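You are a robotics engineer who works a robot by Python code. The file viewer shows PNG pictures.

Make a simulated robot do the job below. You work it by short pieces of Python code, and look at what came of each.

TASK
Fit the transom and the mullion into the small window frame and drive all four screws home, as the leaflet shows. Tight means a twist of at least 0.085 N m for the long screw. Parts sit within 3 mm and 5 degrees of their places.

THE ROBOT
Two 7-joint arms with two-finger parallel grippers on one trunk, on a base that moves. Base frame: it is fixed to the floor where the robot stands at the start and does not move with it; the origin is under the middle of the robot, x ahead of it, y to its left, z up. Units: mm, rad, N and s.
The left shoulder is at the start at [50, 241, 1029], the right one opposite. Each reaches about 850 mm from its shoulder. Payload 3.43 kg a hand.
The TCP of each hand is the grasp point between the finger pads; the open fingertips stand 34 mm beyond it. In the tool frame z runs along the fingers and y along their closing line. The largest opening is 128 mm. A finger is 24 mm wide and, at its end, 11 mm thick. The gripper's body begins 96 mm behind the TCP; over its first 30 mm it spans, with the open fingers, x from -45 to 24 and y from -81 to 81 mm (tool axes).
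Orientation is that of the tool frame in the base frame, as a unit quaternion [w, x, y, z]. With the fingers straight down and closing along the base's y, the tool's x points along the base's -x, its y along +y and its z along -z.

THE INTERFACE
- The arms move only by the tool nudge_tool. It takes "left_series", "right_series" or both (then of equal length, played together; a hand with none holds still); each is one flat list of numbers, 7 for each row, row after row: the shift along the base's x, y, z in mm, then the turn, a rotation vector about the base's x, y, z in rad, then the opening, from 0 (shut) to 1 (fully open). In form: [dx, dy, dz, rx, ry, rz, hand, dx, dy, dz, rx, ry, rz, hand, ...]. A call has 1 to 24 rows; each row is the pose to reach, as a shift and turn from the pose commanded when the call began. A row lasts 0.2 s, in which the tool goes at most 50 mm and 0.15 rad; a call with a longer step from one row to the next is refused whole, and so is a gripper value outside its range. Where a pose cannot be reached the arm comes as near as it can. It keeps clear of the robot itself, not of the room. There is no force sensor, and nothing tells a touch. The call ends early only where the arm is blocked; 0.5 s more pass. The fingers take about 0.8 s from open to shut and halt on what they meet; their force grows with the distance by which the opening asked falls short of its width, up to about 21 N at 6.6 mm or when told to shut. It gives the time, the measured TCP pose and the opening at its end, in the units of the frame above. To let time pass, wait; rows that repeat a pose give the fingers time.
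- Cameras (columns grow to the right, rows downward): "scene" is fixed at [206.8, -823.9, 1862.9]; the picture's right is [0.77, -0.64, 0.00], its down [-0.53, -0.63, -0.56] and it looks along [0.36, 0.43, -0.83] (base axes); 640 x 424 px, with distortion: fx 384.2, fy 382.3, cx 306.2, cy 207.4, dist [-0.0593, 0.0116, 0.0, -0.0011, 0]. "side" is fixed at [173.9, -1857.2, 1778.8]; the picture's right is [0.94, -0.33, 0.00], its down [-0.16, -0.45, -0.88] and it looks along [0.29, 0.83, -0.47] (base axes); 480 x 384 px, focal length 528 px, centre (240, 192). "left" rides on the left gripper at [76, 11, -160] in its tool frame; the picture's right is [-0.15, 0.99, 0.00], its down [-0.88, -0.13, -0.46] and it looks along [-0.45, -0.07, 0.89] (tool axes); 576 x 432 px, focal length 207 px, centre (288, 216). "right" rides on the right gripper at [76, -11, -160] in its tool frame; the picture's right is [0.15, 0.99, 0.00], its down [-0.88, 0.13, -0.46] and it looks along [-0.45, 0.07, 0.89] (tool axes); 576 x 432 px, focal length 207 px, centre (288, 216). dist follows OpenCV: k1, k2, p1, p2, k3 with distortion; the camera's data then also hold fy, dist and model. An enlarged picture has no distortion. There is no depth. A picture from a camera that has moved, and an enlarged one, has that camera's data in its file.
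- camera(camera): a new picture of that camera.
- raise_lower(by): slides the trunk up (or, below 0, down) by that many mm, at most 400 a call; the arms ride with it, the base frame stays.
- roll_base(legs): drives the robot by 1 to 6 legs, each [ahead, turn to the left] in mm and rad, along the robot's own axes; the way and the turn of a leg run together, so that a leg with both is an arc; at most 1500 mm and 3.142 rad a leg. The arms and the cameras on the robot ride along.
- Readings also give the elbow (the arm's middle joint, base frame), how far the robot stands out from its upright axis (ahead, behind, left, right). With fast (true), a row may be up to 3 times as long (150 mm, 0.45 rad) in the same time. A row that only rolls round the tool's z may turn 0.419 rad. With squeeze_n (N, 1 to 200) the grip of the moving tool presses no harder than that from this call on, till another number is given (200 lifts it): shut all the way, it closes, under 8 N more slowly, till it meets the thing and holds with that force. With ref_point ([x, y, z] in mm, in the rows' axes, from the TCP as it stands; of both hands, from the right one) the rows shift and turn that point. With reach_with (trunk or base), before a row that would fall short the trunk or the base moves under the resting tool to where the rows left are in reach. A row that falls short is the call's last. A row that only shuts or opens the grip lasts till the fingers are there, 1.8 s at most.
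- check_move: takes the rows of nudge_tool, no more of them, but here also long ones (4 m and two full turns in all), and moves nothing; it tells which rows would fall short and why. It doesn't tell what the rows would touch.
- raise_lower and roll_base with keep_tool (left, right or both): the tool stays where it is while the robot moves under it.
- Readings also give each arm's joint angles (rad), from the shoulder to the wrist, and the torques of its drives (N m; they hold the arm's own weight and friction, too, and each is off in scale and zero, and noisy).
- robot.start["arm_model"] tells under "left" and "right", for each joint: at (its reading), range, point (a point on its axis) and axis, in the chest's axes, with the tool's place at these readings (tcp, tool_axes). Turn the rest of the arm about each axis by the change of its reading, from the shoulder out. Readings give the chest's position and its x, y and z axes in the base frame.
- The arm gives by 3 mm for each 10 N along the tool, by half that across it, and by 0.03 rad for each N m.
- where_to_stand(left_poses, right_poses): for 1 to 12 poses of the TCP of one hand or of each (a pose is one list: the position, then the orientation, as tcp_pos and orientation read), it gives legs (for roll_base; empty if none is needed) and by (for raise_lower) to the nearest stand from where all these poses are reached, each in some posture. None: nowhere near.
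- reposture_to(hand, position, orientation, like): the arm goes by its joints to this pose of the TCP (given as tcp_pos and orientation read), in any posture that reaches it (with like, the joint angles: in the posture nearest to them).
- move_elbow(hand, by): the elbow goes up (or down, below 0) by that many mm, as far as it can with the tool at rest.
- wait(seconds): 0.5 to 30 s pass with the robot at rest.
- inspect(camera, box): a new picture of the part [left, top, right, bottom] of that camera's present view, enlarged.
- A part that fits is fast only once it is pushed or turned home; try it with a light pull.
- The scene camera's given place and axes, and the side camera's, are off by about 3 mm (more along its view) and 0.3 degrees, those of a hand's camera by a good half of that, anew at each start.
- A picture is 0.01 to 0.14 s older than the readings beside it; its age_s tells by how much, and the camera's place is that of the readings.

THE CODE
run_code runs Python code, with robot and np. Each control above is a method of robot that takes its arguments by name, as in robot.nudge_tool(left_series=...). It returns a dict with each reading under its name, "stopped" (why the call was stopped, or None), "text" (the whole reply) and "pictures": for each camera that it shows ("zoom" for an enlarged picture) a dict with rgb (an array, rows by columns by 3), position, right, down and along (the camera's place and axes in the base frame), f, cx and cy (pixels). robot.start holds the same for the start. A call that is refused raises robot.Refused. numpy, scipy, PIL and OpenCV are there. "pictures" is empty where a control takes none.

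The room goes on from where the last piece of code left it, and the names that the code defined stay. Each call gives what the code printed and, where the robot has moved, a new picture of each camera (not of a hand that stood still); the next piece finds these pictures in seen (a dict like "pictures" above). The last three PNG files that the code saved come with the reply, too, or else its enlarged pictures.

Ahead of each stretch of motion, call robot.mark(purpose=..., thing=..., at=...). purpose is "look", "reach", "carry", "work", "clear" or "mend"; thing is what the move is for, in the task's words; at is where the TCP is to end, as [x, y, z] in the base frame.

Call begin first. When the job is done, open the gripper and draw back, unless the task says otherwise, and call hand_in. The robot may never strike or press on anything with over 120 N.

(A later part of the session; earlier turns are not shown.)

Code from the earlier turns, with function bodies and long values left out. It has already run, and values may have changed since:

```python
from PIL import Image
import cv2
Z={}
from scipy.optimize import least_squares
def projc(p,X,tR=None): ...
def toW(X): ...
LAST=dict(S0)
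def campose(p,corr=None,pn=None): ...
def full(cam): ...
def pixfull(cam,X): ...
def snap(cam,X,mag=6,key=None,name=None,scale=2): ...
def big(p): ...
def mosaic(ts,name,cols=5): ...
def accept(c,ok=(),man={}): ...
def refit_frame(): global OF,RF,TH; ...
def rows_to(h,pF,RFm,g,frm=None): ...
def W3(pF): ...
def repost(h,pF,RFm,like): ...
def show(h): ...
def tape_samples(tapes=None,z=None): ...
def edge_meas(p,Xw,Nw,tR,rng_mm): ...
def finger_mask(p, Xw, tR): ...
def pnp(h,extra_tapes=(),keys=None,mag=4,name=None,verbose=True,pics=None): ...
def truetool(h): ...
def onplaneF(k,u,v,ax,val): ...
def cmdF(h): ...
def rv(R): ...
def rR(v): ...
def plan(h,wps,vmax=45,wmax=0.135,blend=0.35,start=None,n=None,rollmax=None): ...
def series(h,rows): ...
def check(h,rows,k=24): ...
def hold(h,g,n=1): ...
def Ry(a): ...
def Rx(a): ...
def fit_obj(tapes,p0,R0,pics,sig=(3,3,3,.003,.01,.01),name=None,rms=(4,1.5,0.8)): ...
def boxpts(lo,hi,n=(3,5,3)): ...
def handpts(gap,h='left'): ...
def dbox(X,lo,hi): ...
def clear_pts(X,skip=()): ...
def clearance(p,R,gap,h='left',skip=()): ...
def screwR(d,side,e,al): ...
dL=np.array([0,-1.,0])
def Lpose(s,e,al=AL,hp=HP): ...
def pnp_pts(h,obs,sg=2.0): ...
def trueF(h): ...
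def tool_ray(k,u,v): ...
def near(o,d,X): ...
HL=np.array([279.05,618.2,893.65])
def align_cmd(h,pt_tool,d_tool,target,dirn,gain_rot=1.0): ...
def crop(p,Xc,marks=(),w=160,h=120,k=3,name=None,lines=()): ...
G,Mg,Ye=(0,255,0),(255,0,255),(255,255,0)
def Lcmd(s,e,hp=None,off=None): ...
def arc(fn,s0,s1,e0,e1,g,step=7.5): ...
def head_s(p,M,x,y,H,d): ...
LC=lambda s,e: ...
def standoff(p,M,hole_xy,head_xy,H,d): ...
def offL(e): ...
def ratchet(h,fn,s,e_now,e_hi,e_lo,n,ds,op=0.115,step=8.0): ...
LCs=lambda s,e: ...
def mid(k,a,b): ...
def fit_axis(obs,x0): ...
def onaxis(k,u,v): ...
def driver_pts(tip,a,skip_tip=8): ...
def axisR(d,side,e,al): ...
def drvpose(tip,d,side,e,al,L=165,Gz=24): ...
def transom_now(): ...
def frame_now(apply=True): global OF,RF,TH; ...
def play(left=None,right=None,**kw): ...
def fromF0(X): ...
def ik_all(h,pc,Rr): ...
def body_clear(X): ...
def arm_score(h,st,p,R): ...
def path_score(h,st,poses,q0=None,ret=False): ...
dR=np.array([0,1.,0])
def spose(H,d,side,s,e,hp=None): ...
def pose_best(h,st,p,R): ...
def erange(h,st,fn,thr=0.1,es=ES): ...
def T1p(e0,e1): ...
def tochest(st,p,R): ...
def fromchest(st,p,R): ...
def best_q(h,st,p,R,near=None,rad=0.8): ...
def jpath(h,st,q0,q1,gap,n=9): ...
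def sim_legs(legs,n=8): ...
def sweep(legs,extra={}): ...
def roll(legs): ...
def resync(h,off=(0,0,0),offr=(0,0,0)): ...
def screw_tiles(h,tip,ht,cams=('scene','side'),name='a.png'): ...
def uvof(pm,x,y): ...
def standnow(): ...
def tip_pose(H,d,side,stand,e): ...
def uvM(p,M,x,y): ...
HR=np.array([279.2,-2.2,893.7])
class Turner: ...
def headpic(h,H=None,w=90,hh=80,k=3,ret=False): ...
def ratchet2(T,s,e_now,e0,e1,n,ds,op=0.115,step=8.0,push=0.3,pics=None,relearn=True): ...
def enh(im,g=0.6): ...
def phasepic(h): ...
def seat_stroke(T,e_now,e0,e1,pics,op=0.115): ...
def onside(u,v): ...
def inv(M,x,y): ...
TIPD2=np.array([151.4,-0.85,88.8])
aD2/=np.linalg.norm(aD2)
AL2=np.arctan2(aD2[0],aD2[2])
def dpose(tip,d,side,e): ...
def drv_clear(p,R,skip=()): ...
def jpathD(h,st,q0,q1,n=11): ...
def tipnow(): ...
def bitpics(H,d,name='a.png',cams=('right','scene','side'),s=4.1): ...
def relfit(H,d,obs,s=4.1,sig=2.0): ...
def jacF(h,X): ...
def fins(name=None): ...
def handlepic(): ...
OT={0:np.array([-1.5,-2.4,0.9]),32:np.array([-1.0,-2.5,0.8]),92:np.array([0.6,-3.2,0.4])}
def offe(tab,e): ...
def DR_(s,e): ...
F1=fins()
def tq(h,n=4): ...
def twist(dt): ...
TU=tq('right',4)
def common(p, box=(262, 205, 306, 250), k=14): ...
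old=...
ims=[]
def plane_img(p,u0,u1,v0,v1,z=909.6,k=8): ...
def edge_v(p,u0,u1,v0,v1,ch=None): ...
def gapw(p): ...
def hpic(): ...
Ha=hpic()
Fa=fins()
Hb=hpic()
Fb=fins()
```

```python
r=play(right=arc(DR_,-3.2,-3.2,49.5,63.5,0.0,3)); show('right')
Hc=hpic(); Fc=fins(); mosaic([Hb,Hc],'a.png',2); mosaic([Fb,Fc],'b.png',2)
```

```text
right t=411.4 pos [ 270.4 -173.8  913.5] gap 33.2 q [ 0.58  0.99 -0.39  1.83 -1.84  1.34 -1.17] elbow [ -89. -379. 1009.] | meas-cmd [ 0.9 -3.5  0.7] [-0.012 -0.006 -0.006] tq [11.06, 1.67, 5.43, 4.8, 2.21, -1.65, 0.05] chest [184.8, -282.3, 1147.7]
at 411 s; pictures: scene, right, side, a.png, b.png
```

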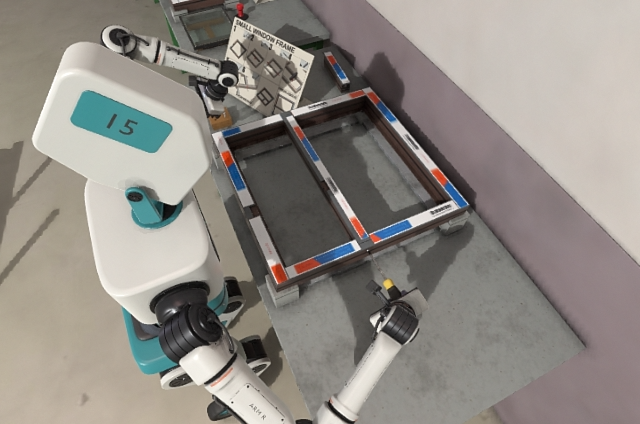

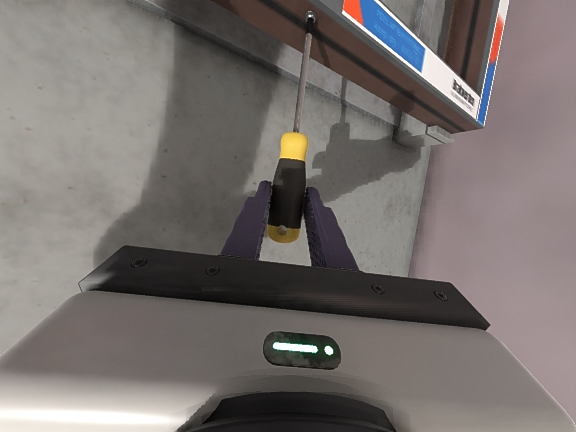

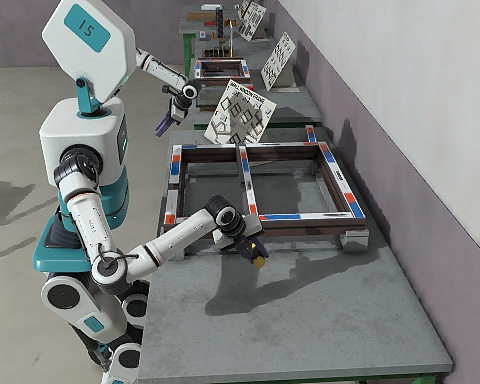

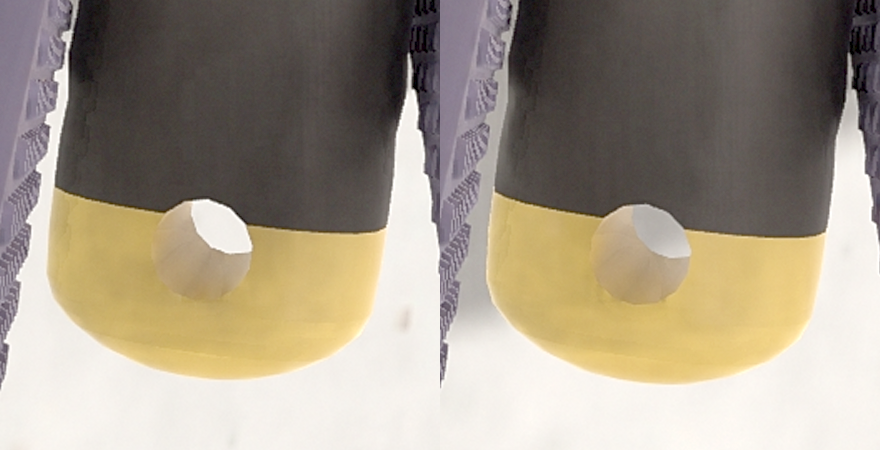

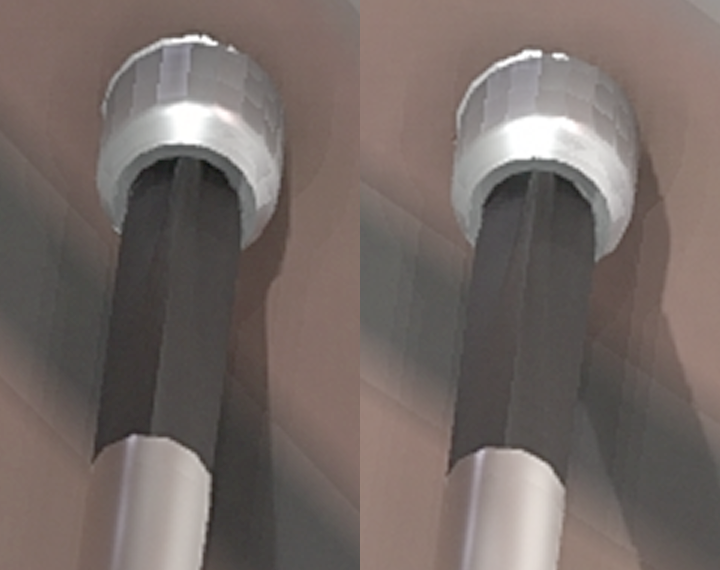

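```python
def hole_fit(im):
    g=im.astype(np.float32); out=[]
    # black/yellow border (axial place), outline (side place), hole (twist)
    ye=g[...,0]-g[...,2]; ye=cv2.GaussianBlur(ye,(0,0),1.0)
    def edge(pr):
        d=np.abs(np.gradient(pr)); d=np.clip(d-0.4*d.max(),0,None); return (d*np.arange(len(d))).sum()/d.sum()
    b1=170+edge(ye[170:240,90:130].mean(1)); b2=200+edge(ye[200:260,290:340].mean(1))
    l=30+edge(ye[240:260,30:80].mean(0)); r=355+edge(ye[250:270,355:405].mean(0))
    hl=130+edge(ye[245:260,130:180].mean(0)); hr=230+edge(ye[258:268,230:275].mean(0))
    return np.round([b1,b2,l,r,hl,hr,(hl+hr-l-r)/2],2)
for k in ['z462','z466','z475','z481','z484']: print(k,hole_fit(enh(common(Z[k],k=10))))
for n,im in (('a',Ha),('b',Hb),('c',Hc)): print(n,hole_fit(im))
ims=[cv2.resize(F[20:150,x:x+230],None,fx=3,fy=3,interpolation=cv2.INTER_CUBIC) for F,x in ((F1,90),(Fa,90),(Fb,75),(Fc,70))]
mosaic(ims,'a.png',2)
```

```text
z462 [200.83 229.82  45.87 381.16 148.42 247.21 -15.71]
z466 [200.71 229.39  46.5  381.18 153.62 247.47 -13.29]
z475 [199.46 227.74  47.6  382.17 161.73 248.35  -9.85]
z481 [200.3  229.5   46.35 380.09 154.03 247.93 -12.24]
z484 [200.45 229.63  46.18 379.98 151.51 248.08 -13.29]
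a [200.61 229.62  46.2  379.93 153.13 248.03 -12.48]
b [202.31 230.52  47.81 381.27 154.45 250.05 -12.29]
c [207.19 235.18  47.36 381.98 160.14 249.04 -10.08]
at 411 s; pictures: a.png
```

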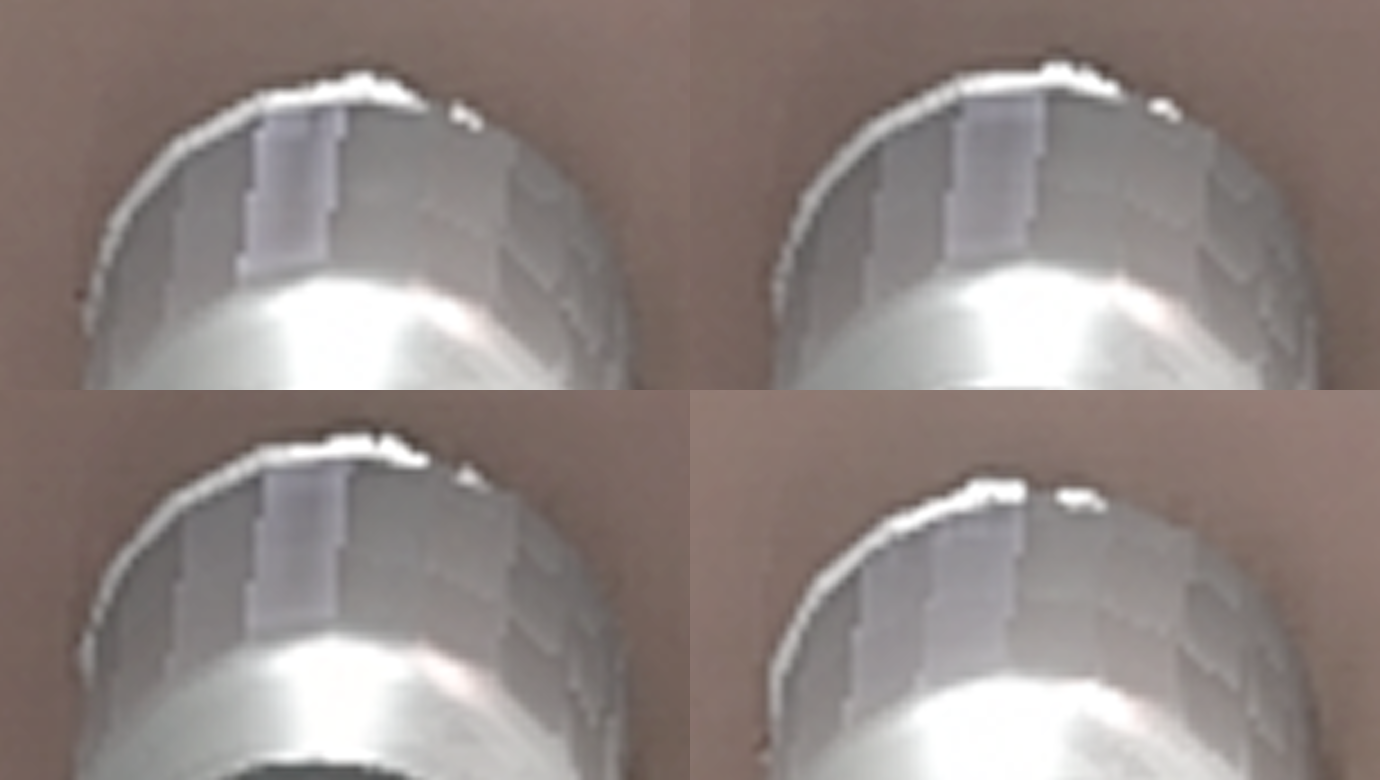

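```python
r=play(right=arc(DR_,-3.0,-3.0,63.5,97,0.0,4),squeeze_n=6); show('right')
Hd=hpic(); Fd=fins(); mosaic([Hc,Hd],'a.png',2); mosaic([Fc,Fd],'b.png',2); print(hole_fit(Hd))
def gapnow():
    p=snap('scene',toW([279,30,910]),6); print('transom end - frame tape',round(edge_v(p,272,288,24,32,2)-edge_v(p,235,252,31,37),3),'gap',gapw(p),'frame',round(edge_v(p,235,252,31,37),2))
gapnow()
for k in ['z221','z267','Rhead_ref_sc','sroot1','bp_scene','burr_s','z485','sa2']:
    p=Z[k]; print(k,round(edge_v(p,272,288,24,32,2)-edge_v(p,235,252,31,37),3))
```

```text
right t=413.8 pos [ 281.8 -173.7  916.2] gap 33.5 q [ 1.1   0.71 -0.71  1.17 -1.7   1.87 -1.18] elbow [  22. -314. 1050.] | meas-cmd [ 0.5 -3.5  1. ] [-0.014 -0.003 -0.001] tq [14.6, -2.0, 5.53, 4.24, 2.21, -0.89, 0.1] chest [184.8, -282.2, 1147.7]
[216.4  244.76  45.15 382.3  143.82 242.78 -20.42]
transom end - frame tape -6.952 gap (np.float32(1.12), np.float64(17.75)) frame 34.99
z221 -6.694
z267 -6.721
Rhead_ref_sc -6.753
sroot1 -6.724
bp_scene -6.847
burr_s -6.856
z485 -6.857
sa2 -6.845
at 414 s; pictures: scene, right, side, a.png, b.png
```

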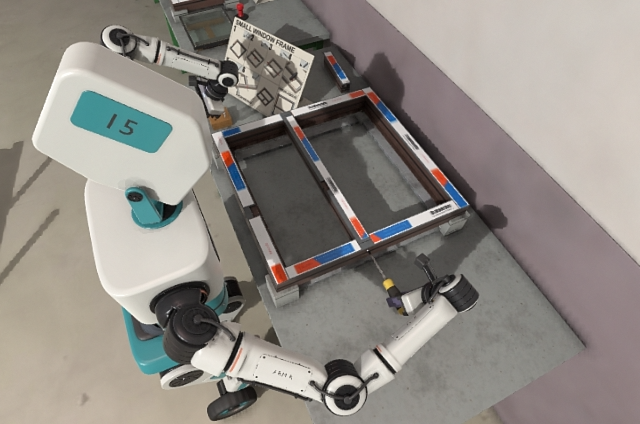

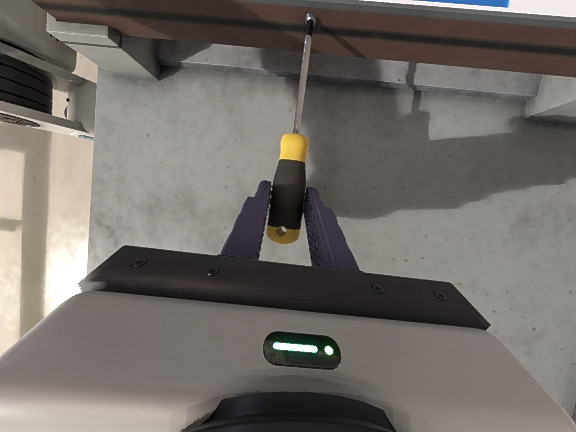

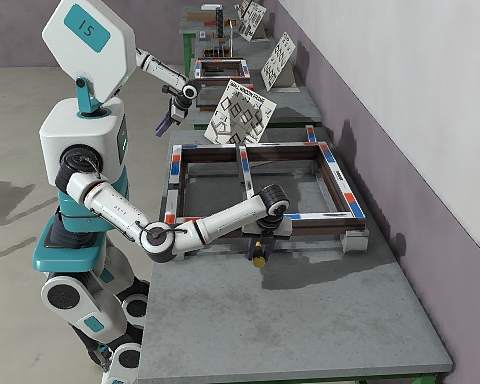

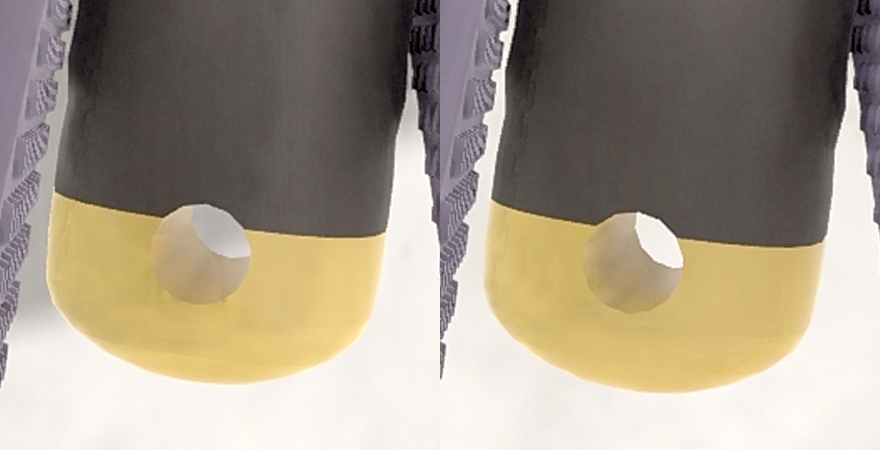

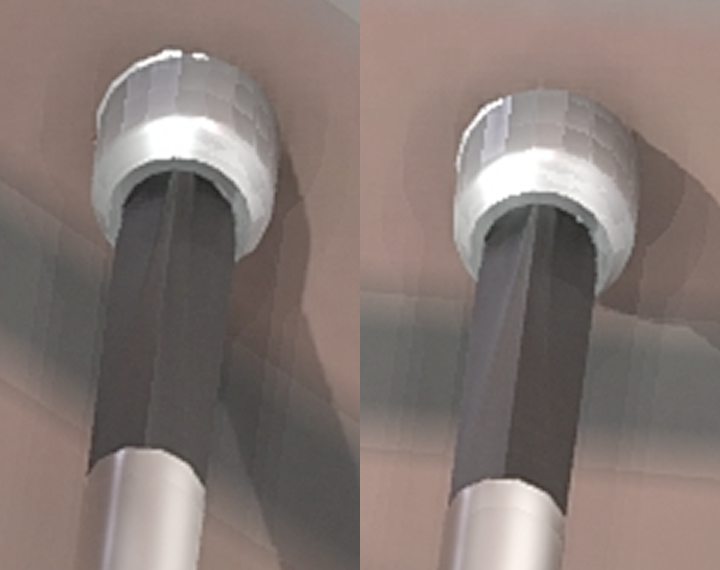

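```python
def tippic():
    t,R=trueF('right'); p=snap('right',toW(t+R@(TIPD2-aD2*6)),6); return enh(common(p,box=(296,2,324,44),k=14))
Tref=enh(common(Z['rtip1'],box=(296,2,324,44),k=14))
rows=[(*DR_(-3.0,97),0.0)]+plan('right',[(*DR_(7,97),0.0)],vmax=6)
rows+=arc(DR_,8,6.5,97,4,0.0,7.5)
r=play(right=rows,squeeze_n=200); show('right'); bitpics(HR,dR)
mosaic([Tref,tippic()],'b.png',2)
```

```text
right t=418.1 pos [ 257.9 -181.1  895.7] gap 32.7 q [-0.31  0.9  -0.08  1.96 -2.84 -0.06 -1.03] elbow [-244. -367.  958.] | meas-cmd [ 1.8 -0.2  1.2] [ 0.001 -0.005 -0.002] tq [5.96, 7.14, 5.56, 4.61, 0.23, -1.37, 0.05] chest [185.7, -281.4, 1147.6]
tip-H [ 1.74 -5.62  2.64] axis [0.002 1.    0.002]
at 418 s; pictures: scene, right, side, a.png, b.png
```

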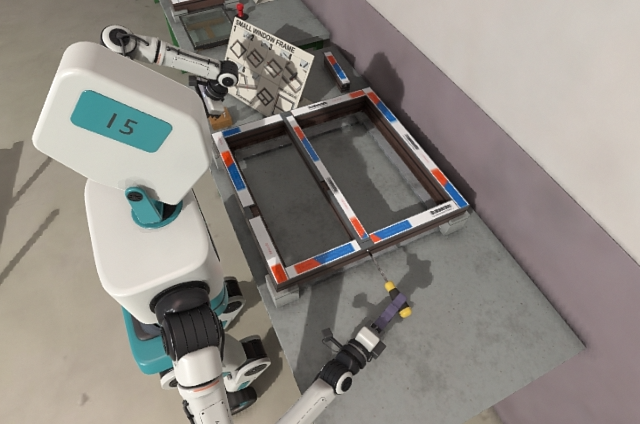

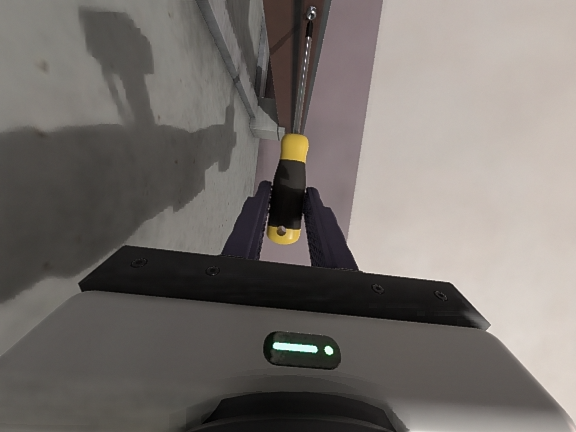

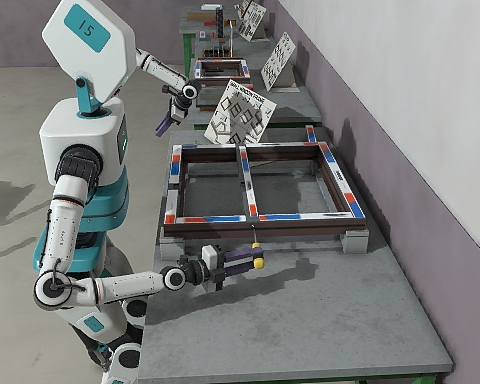

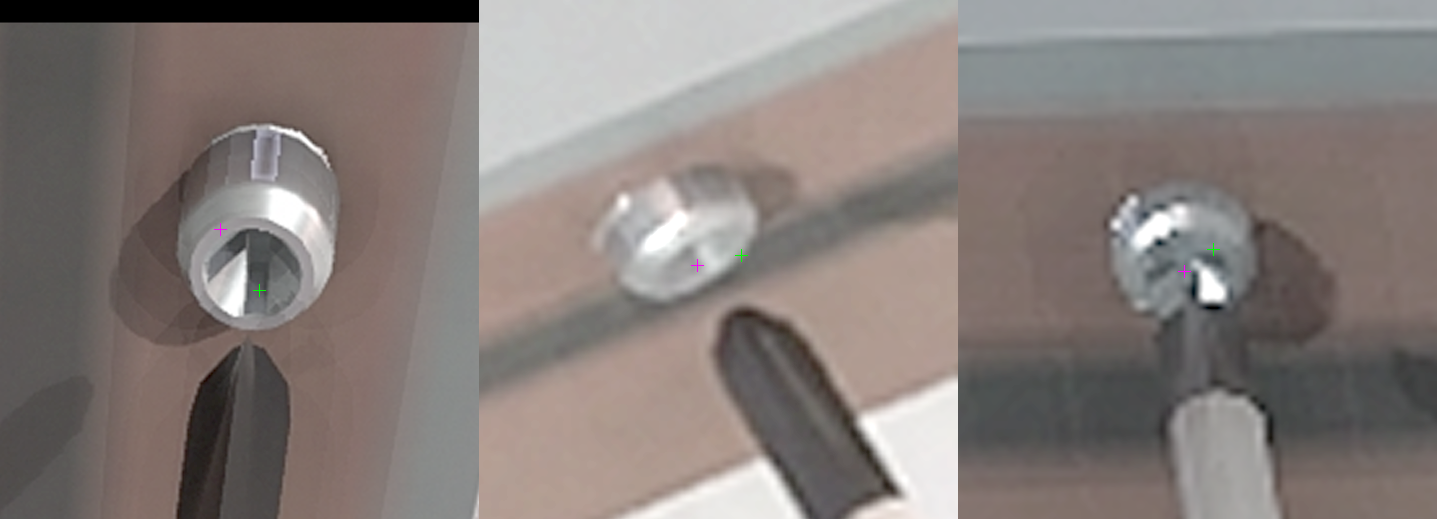

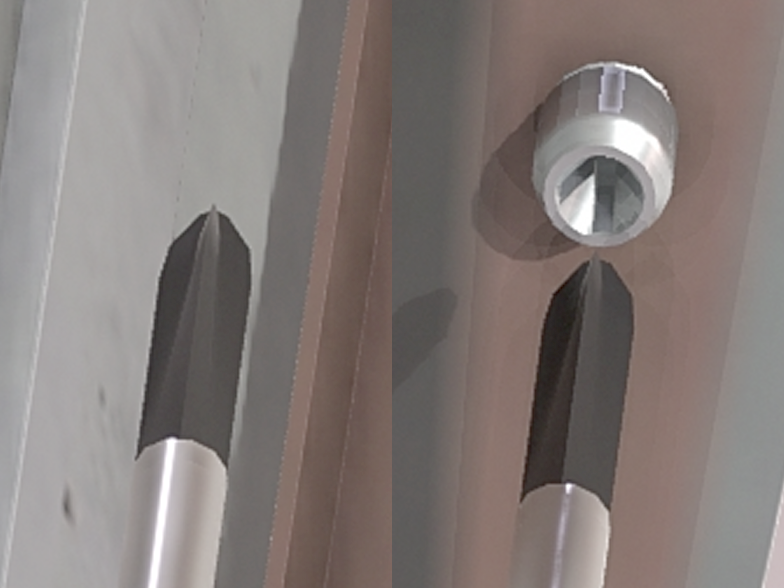

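```python
def common_ray(x,y,box,k,h='right'):
    f=full(h); u=box[0]+x/k; v=box[1]+y/k; t,R=campose(f,pn=np.zeros(6)); tt,RR=f['tool']
    d=R@np.array([(u-f['cx'])/f['f'],(v-f['cy'])/f['f'],1]); return RR.T@(t-tt),RR.T@d/np.linalg.norm(d)
def set_tip(x,y,L):
    global TIPD2,aD2,AL2
    o,d=common_ray(x,y,(296,2,324,44),14); g=np.array([0,0,24.]); b=(o-g)@d; c=(o-g)@(o-g)-L*L; T=o+d*(-b+np.sqrt(b*b-c)); print('tip',T.round(2),'was',TIPD2.round(2))
    TIPD2=T; aD2=(T-g)/np.linalg.norm(T-g); AL2=np.arctan2(aD2[0],aD2[2]); print(np.degrees(AL2))
o,d=common_ray(213,209,(296,2,324,44),14); print(near(o,d,TIPD2))
set_tip(595-392,257,163.35)
bitpics(HR,dR)
```

```text
[151.481  -0.943  88.779]
tip [149.44  -1.08  89.94] was [151.4   -0.85  88.8 ]
66.1907667514955
tip-H [ 3.53 -6.97  2.28] axis [ 0.013  1.    -0.001]
at 418 s; pictures: a.png
```

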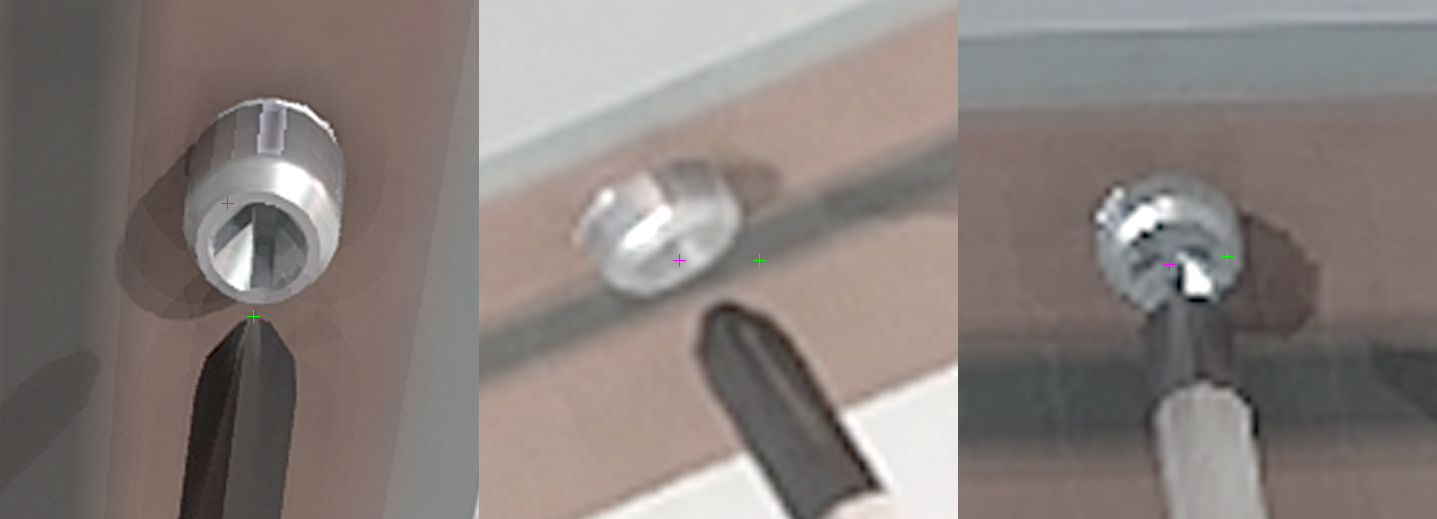

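```python
tipm=relfit(HR,dR,[('right',(258,247),(252,319),0),('scene',(194,256),(241,304),0),('side',(214,262),(247,403),15.2)],sig=5)
pc,Rc_=cmdF('right'); o=tipm-(pc+Rc_@TIPD2); print(o, OT)
```

```text
corr [-2.86 -0.7  -1.91] sd [0.14 0.15 0.15] res [ 3.  5. -7. -7. -1.  8.] tip-H [ 0.67 -7.67  0.37]
[-0.026 -1.794  1.446] {0: array([ 1.4, -1.9,  0.7]), 32: array([-1. , -2.5,  0.8]), 92: array([ 0.6, -3.2,  0.4])}
at 418 s; pictures: none, as the robot has not moved
```

```python
OT[0]=np.array([0.0,-1.8,1.3]); OT[32]=np.array([-0.7,-2.4,0.9])
r=play(right=plan('right',[(*DR_(5,4),0.0),(*DR_(-2.0,4),0.0)],vmax=3.5)); F0=fins(); H0=hpic()
r=play(right=arc(DR_,-2.0,-2.3,4,52,0.0,5),squeeze_n=8); show('right'); F1=fins(); H1=hpic(); gapnow(); print(hole_fit(H0),hole_fit(H1))
mosaic([H0,H1],'a.png',2); mosaic([F0,F1],'b.png',2)
```

```text
right t=422.2 pos [ 266.  -171.8  910.7] gap 33.5 q [ 0.44  1.17 -0.44  1.96 -1.84  0.97 -1.17] elbow [-128. -403. 1036.] | meas-cmd [ 0.1 -1.5  0.5] [-0.005 -0.004  0.004] tq [9.39, 5.48, 6.82, 2.71, 0.76, -1.36, 0.05] chest [184.7, -282.3, 1147.8]
transom end - frame tape -6.941 gap (np.float32(1.13), np.float64(17.76)) frame 34.98
[216.22 244.58  45.1  381.85 157.12 242.03 -13.9 ] [226.85 226.47  43.86 391.62 136.37 232.01 -33.55]
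at 422 s; pictures: scene, right, side, a.png, b.png
```

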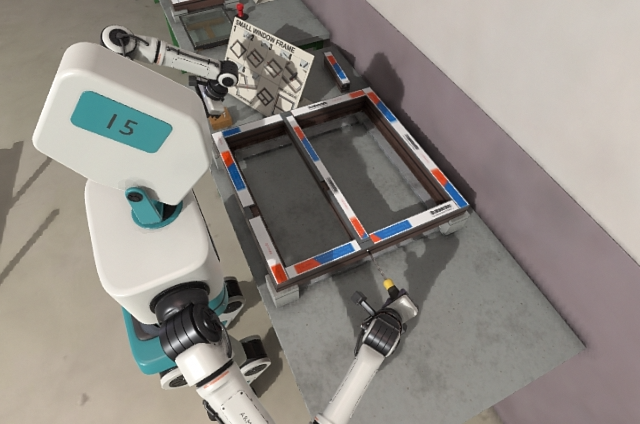

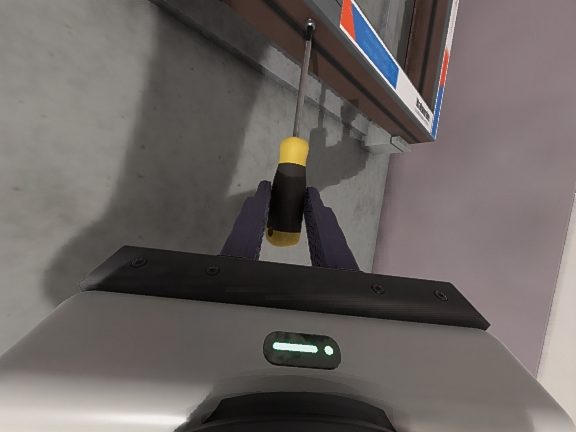

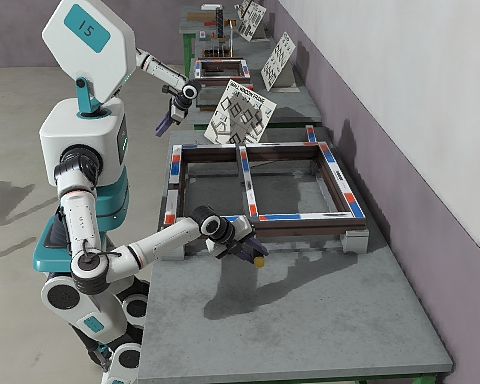

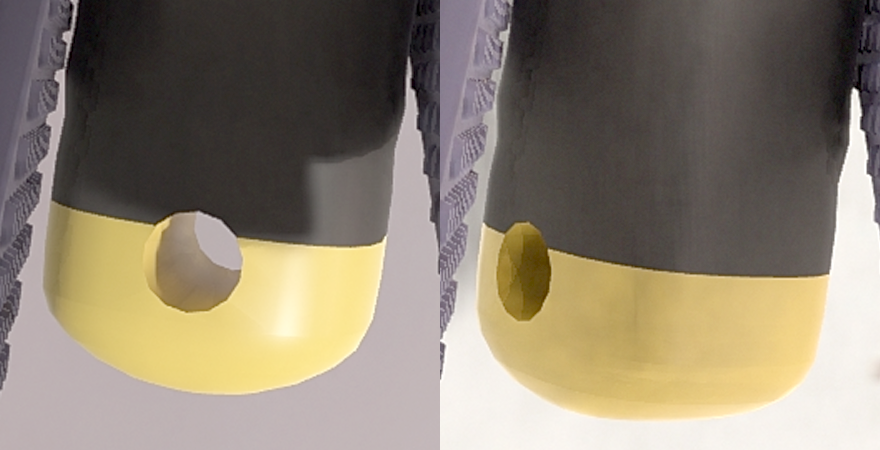

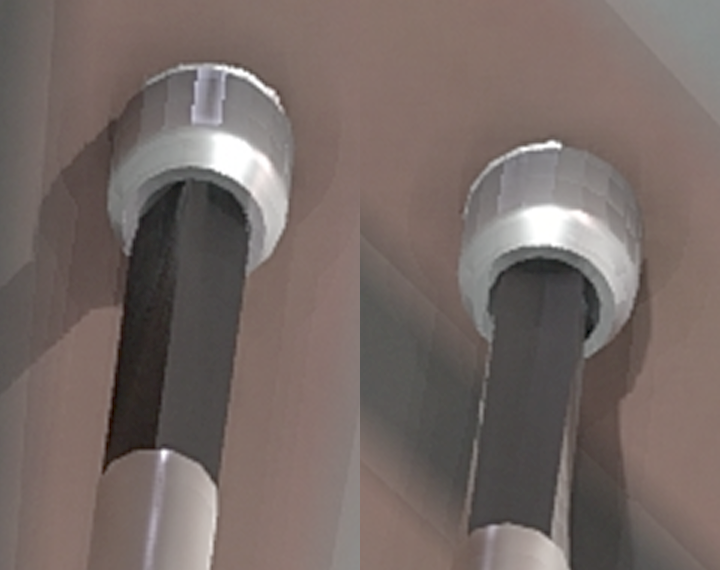

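```python
pe,Re=DR_(32,50)
robot.mark(purpose='clear',thing='right side screw',at=W3(pe))
r=play(right=[(*DR_(-2.3,52),0.0),(*DR_(-2.3,50.5),0.0)]+plan('right',[(pe,Re,0.0)],vmax=14,start=(*DR_(-2.3,50.5),0.0)),squeeze_n=200); show('right'); pnp('right'); gapnow()
mosaic([Tref,tippic()],'b.png',2)
tip,a=tipnow(); ims=[]
for c,k in (('scene',2.0),('side',2.5)):
    p=snap(c,toW(tip-a*60),6,'cal_'+c); im,M=crop(p,tip-a*60,w=300/k,h=400/k,k=k,marks=[(tip,G),(tip-a*15.2,G),(tip-a*100,G)]); ims.append(enh(im,0.8)); globals()['Mc_'+c]=M
mosaic(ims,'a.png',2)
```

```text
right t=424.2 pos [ 266.3 -204.3  910.7] gap 33.0 q [ 0.34  1.27 -0.38  1.92 -1.73  0.85 -1.29] elbow [-151. -416. 1059.] | meas-cmd [1.  0.3 1. ] [-0.004 -0.002 -0.004] tq [9.23, 7.85, 7.25, 1.47, 0.15, -1.02, 0.05] chest [184.9, -282.0, 1147.8]
pnp right N 270 med 0.04 pn [ 0.12  0.43 -1.51] [-0.003 -0.001  0.002] sd [1.17 0.68 0.65] [0.002 0.001 0.002]
   true [ 269.   -205.42  911.46] true-meas [ 2.67 -1.16  0.76] [-0.001 -0.001  0.005] true-cmd [ 3.65 -0.83  1.73] [-0.005 -0.003  0.001]
transom end - frame tape -6.932 gap (np.float32(1.13), np.float64(17.74)) frame 34.98
at 424 s; pictures: scene, right, side, b.png, a.png
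```

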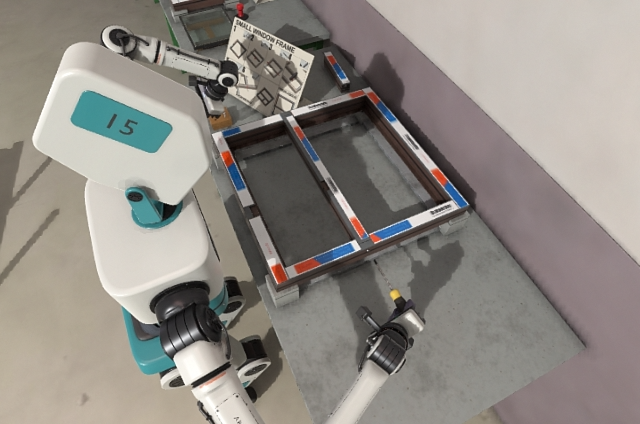

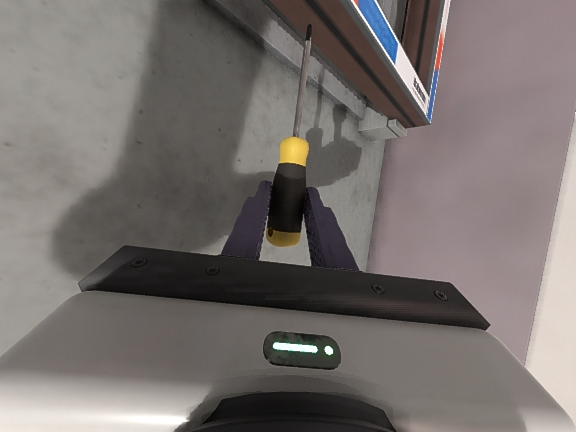

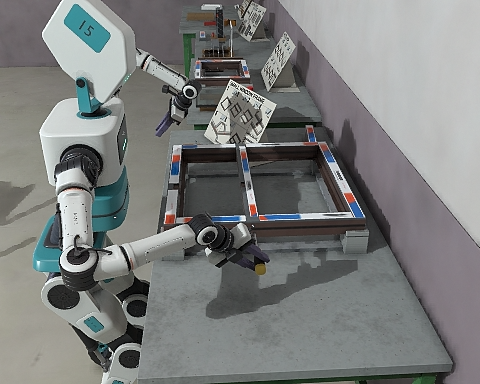

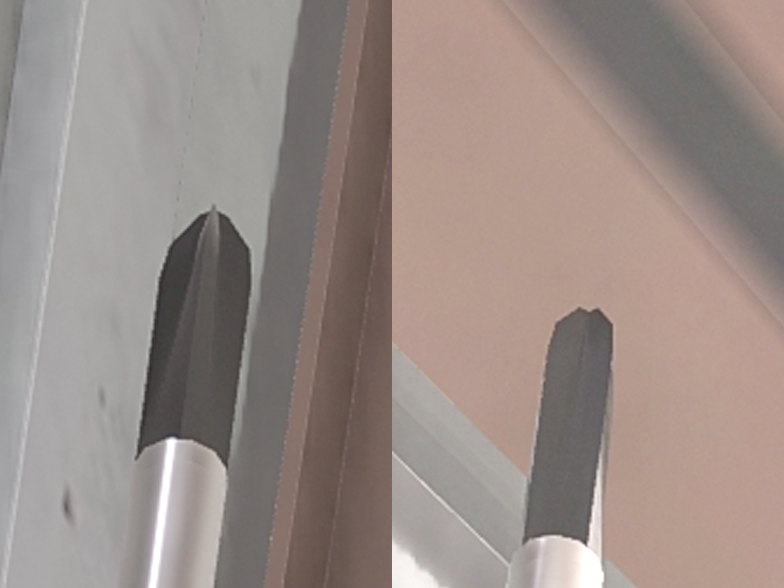

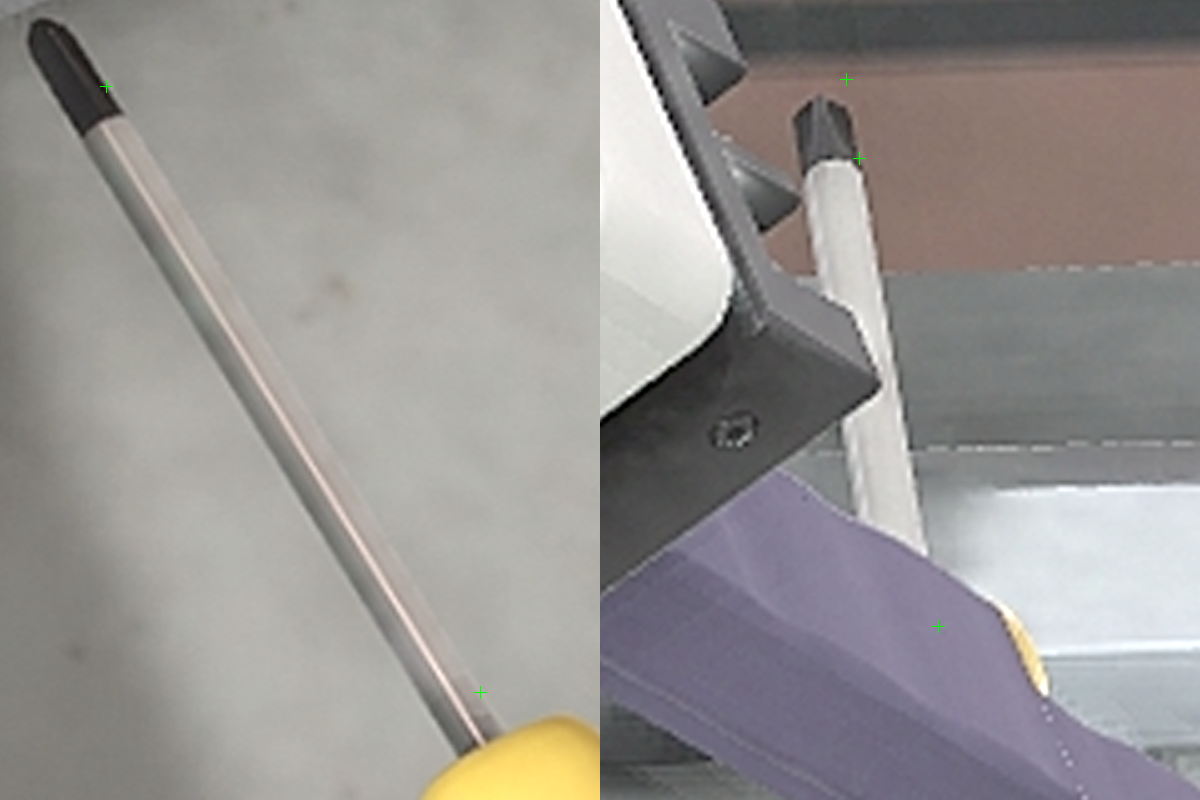

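```python
t,R=trueF('right'); p=snap('right',toW(t+R@(TIPD2-aD2*100)),6,'rroot2')
box=(274,112,316,160)
A=common(Z['rroot1'],box,12); B=common(p,box,12); mosaic([A,B],'a.png',2)
for im in (A,B):
    g=im.astype(np.float32); ye=((g[...,0]+g[...,1])/2-g[...,2])/(g.sum(2)+30)>0.14
    w=ye.sum(1); i=np.argsort(w)[-12:]; top=np.where(w>60)[0][0]; print('width',w[i].mean(),'row',i.mean(),'top',top,'centre',np.mean([np.where(ye[j])[0].mean() for j in i]))
```

```text
width 336.75 row 377.8333333333333 top 235 centre 252.23877010621263
width 348.3333333333333 row 441.5833333333333 top 297 centre 242.66666666666666
at 424 s; pictures: a.png
```

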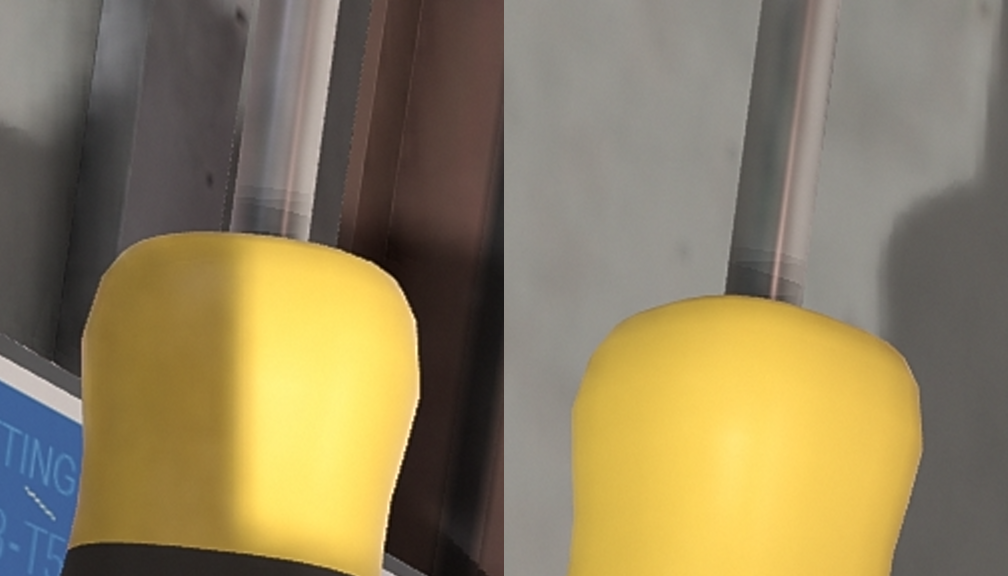

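```python
f=full('right'); tC,RC=campose(f,pn=np.zeros(6)); tt,RR=f['tool']; tC=RR.T@(tC-tt); RC=RR.T@RC
def px(X): d=(X-tC)@RC; return np.array([f['cx']+f['f']*d[0]/d[2],f['cy']+f['f']*d[1]/d[2]])
T0_=np.array([151.4,-0.85,88.8]); a0_=T0_-[0,0,24]; L0_=np.linalg.norm(a0_); a0_/=L0_; n0_=np.array([-a0_[2],0,a0_[0]])
def feat(x,s,r):
    a=a0_*np.cos(x[2])+n0_*np.sin(x[2]); n=np.array([-a[2],0,a[0]]); return np.array([0,0,24.])+n0_*x[1]+a*(L0_-x[0]-s)-n*r
FE=[(15.2,2.6,6.93,0.1),(102,8,5.17,0.3),(193,16,4.4,0.25)]
sol=least_squares(lambda x:[(px(feat(x,s,r))[1]-px(feat(np.zeros(3),s,r))[1]-m)/sg for s,r,m,sg in FE]+[x[1]/2.5],np.zeros(3))
print(sol.x,sol.fun,np.sqrt(np.diag(np.linalg.inv(sol.jac.T@sol.jac))),feat(sol.x,0,0))
set_tip(195,311,L0_-sol.x[0])
```

```text
[4.197 0.642 0.012] [ 0.005 -0.087  0.06   0.257] [0.17  0.953 0.007] [146.543  -0.828  89.456]
tip [146.58  -1.1   89.35] was [149.44  -1.08  89.94]
65.96964389491374
at 424 s; pictures: none, as the robot has not moved
```

```python
def dtilt(d,tu,tz,side=(1,0,0)):
    # handle end swings toward -side by tu and up by tz (degrees)
    v=np.array(d,float)+np.array(side,float)*np.tan(np.radians(tu))-np.array([0,0,1.])*np.tan(np.radians(tz)); return v/np.linalg.norm(v)
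def allclear(p,R,skip=('L',)):
    c=clearance(p,R,33,'right'); return min(c[0],c[1],drv_clear(p,R,skip))
for e in (-15,-10,-5,0,5,10,30,60,80,85,90,95,100):
    out=[]
    for tmax in (4,6,8,10):
        b=max((allclear(*dpose(HL-dL*6,dtilt(dL,tmax*np.cos(a),tmax*np.sin(a)),[1,0,0],e)),round(np.degrees(a))) for a in np.radians(np.arange(-20,91,10)))
        out.append(b)
    print(e,out)
```

```text
-15 [((-1.8, 'block'), 90), ((3.7, 'block'), 90), ((8.3, 'block'), 80), ((12.8, 'block'), 80)]
-10 [((4.5, 'leaf'), 70), ((6.7, 'leaf'), 80), ((9.9, 'block'), 80), ((10.3, 'leaf'), 90)]
-5 [((4.3, 'leaf'), 80), ((5.5, 'leaf'), 90), ((8.1, 'block'), 90), ((11.2, 'leaf'), 90)]
0 [((3.4, 'block'), 90), ((8.9, 'leaf'), 80), ((14.9, 'leaf'), 70), ((19.1, 'leaf'), 70)]
5 [((10.3, 'leaf'), 30), ((15.0, 'block'), 40), ((20.0, 'leaf'), 50), ((25.0, 'leaf'), 50)]
10 [((10.3, 'leaf'), 30), ((16.8, 'leaf'), 30), ((23.0, 'leaf'), 30), ((27.1, 'T'), 40)]
30 [((10.3, 'leaf'), 30), ((16.8, 'leaf'), 30), ((23.2, 'leaf'), 30), ((27.1, 'T'), 50)]
60 [((10.1, 'leaf'), 40), ((15.5, 'leaf'), 30), ((20.9, 'leaf'), 30), ((26.4, 'leaf'), 30)]
80 [((5.9, 'leaf'), 30), ((11.2, 'leaf'), 30), ((16.5, 'leaf'), 30), ((21.9, 'leaf'), 30)]
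85 [((5.3, 'leaf'), 40), ((10.6, 'leaf'), 30), ((16.0, 'leaf'), 30), ((21.4, 'leaf'), 30)]
90 [((5.0, 'leaf'), 30), ((10.3, 'leaf'), 30), ((15.6, 'leaf'), 30), ((21.0, 'leaf'), 30)]
95 [((0.3, 'leaf'), -10), ((7.4, 'leaf'), 40), ((15.3, 'leaf'), 40), ((20.9, 'leaf'), 30)]
100 [((-0.6, 'leaf'), 60), ((-0.6, 'leaf'), 10), ((5.2, 'leaf'), 40), ((13.1, 'leaf'), 40)]
at 424 s; pictures: none, as the robot has not moved
```

```python
def dL_(e):
    t=np.interp(e,[0,15,75,93],[7.2,6,6,7.0]); a=np.radians(np.interp(e,[0,15,93],[72,45,33])); return dtilt(dL,t*np.cos(a),t*np.sin(a))
def DL0(s,e): return dpose(HL-dL*s,dL_(e),[1,0,0],e)
print([(e,allclear(*DL0(8,e))) for e in (-3,0,5,10,20,40,60,80,90,95)])
poses=[DL0(3,e) for e in range(95,-6,-10)]
res=[]
for hd in (30,45,60,75,90,105):
    for v in (380,460,540,620,700,780,860):
        for u in (-262,-330):
            res.append((path_score('right',(u,v,hd,1148),poses),u,v,hd))
res.sort(reverse=True); print(res[:25])
```

```text
[(-3, (4.5, 'block')), (0, (12.1, 'leaf')), (5, (14.4, 'leaf')), (10, (15.9, 'leaf')), (20, (15.6, 'leaf')), (40, (15.8, 'leaf')), (60, (14.7, 'leaf')), (80, (11.2, 'leaf')), (90, (11.8, 'leaf')), (95, (10.3, 'leaf'))]
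[(0.42, -330, 380, 105), (0.32, -330, 380, 90), (0.31, -330, 460, 105), (0.29, -262, 380, 105), (0.27, -330, 460, 90), (0.25, -330, 540, 90), (0.23, -330, 540, 105), (0.18, -262, 380, 90), (0.17, -330, 460, 75), (0.15, -330, 620, 75), (0.14, -330, 540, 75), (0.13, -262, 460, 105), (0.13, -330, 620, 90), (0.1, -262, 540, 105), (0.08, -330, 700, 75), (0.07, -262, 460, 90), (0.07, -330, 700, 60), (0.06, -330, 860, 45), (0.06, -330, 780, 60), (0.05, -330, 620, 60), (0.05, -330, 540, 60), (0.04, -262, 540, 90), (0.04, -330, 620, 105), (0.01, -262, 620, 90), (-0.0, -262, 380, 75)]
at 424 s; pictures: none, as the robot has not moved
```

```python
res=[]
for hd in (45,60,75,90,105):
    for v in (300,380,460,540,620,700,780):
        for u in (-330,-390,-450):
            res.append((path_score('right',(u,v,hd,1148),poses),u,v,hd))
res.sort(reverse=True); print(res[:30])
for b in res[:1]+[r for r in res if r[3]<=75][:2]:
    s2=(b[1],b[2],b[3],1148); sc,o=path_score('right',s2,poses,ret=True); print(s2,sc)
    for q,E in o[::2]: print('  ',q.round(2),E.round(0))
print(LAST['right_joint angles'],tochest(standnow(),*cmdF('left')))
a=robot.camera(camera='left')['pictures']['left']['rgb']; Image.fromarray(cv2.resize(np.asarray(a).astype(np.uint8),None,fx=2,fy=2,interpolation=cv2.INTER_CUBIC)).save('a.png')
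```

```text
[(0.46, -450, 540, 90), (0.45, -390, 460, 105), (0.45, -450, 540, 105), (0.42, -330, 380, 105), (0.42, -450, 620, 90), (0.4, -390, 460, 90), (0.39, -450, 700, 75), (0.39, -450, 620, 105), (0.38, -390, 540, 105), (0.38, -450, 620, 75), (0.36, -390, 380, 105), (0.34, -390, 540, 90), (0.34, -450, 460, 105), (0.33, -450, 780, 60), (0.32, -330, 380, 90), (0.31, -330, 460, 105), (0.31, -450, 540, 75), (0.3, -450, 700, 105), (0.29, -450, 700, 90), (0.28, -450, 700, 60), (0.27, -330, 460, 90), (0.27, -390, 620, 90), (0.27, -450, 780, 105), (0.27, -450, 620, 60), (0.26, -450, 780, 75), (0.25, -330, 540, 90), (0.25, -390, 620, 75), (0.25, -390, 540, 75), (0.24, -390, 460, 75), (0.23, -330, 540, 105)]
(-450, 540, 90, 1148) 0.46
   [ 1.81  0.59  1.83  0.97 -2.32 -1.45 -1.55] [ -20.  831. 1200.]
   [ 1.38  0.29  1.43  1.41 -1.67 -1.42 -1.68] [-102.  877. 1096.]
   [ 0.93  0.14  1.16  1.71 -1.26 -1.46 -1.53] [-147.  839.  973.]
   [ 0.45  0.14  0.88  1.85 -1.03 -1.49 -1.1 ] [-149.  734.  879.]
   [ 0.18  0.15  0.7   1.83 -1.15 -1.38 -0.61] [-150.  658.  851.]
   [ 0.19  0.08  0.74  1.63 -1.58 -1.2  -0.11] [-171.  664.  849.]
(-450, 700, 75, 1148) 0.39
   [ 1.78  0.33  1.79  1.29 -2.22 -1.32 -1.85] [ -17.  927. 1205.]
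   [ 1.24  0.1   1.31  1.67 -1.47 -1.49 -1.98] [ -79.  954. 1053.]
   [ 0.75  0.04  1.03  1.96 -1.03 -1.58 -1.74] [-120.  889.  929.]
   [ 0.23  0.1   0.75  2.11 -0.8  -1.56 -1.2 ] [-138.  756.  853.]
   [-0.11  0.2   0.53  2.08 -0.92 -1.43 -0.61] [-140.  653.  846.]
   [-0.06  0.04  0.57  1.89 -1.41 -1.16 -0.15] [-181.  678.  838.]
(-450, 620, 75, 1148) 0.38
   [ 1.75  0.3   1.82  1.06 -2.24 -1.44 -1.63] [ -23.  854. 1195.]
   [ 1.27  0.05  1.26  1.48 -1.53 -1.53 -1.74] [ -94.  884. 1063.]
   [ 0.81 -0.    0.9   1.77 -1.14 -1.59 -1.53] [-129.  828.  944.]
   [ 0.4   0.07  0.61  1.91 -0.97 -1.55 -1.09] [-137.  727.  870.]
   [ 0.17  0.08  0.47  1.89 -1.14 -1.37 -0.63] [-152.  663.  847.]
   [ 0.17  0.01  0.51  1.69 -1.57 -1.18 -0.12] [-174.  669.  845.]
[0.337, 1.267, -0.382, 1.922, -1.73, 0.852, -1.292] (array([ 228.858,  526.418, -171.551]), array([[-0.825,  0.028, -0.565],
       [-0.172,  0.939,  0.297],
       [ 0.539,  0.342, -0.77 ]]))
at 424 s; pictures: a.png
```

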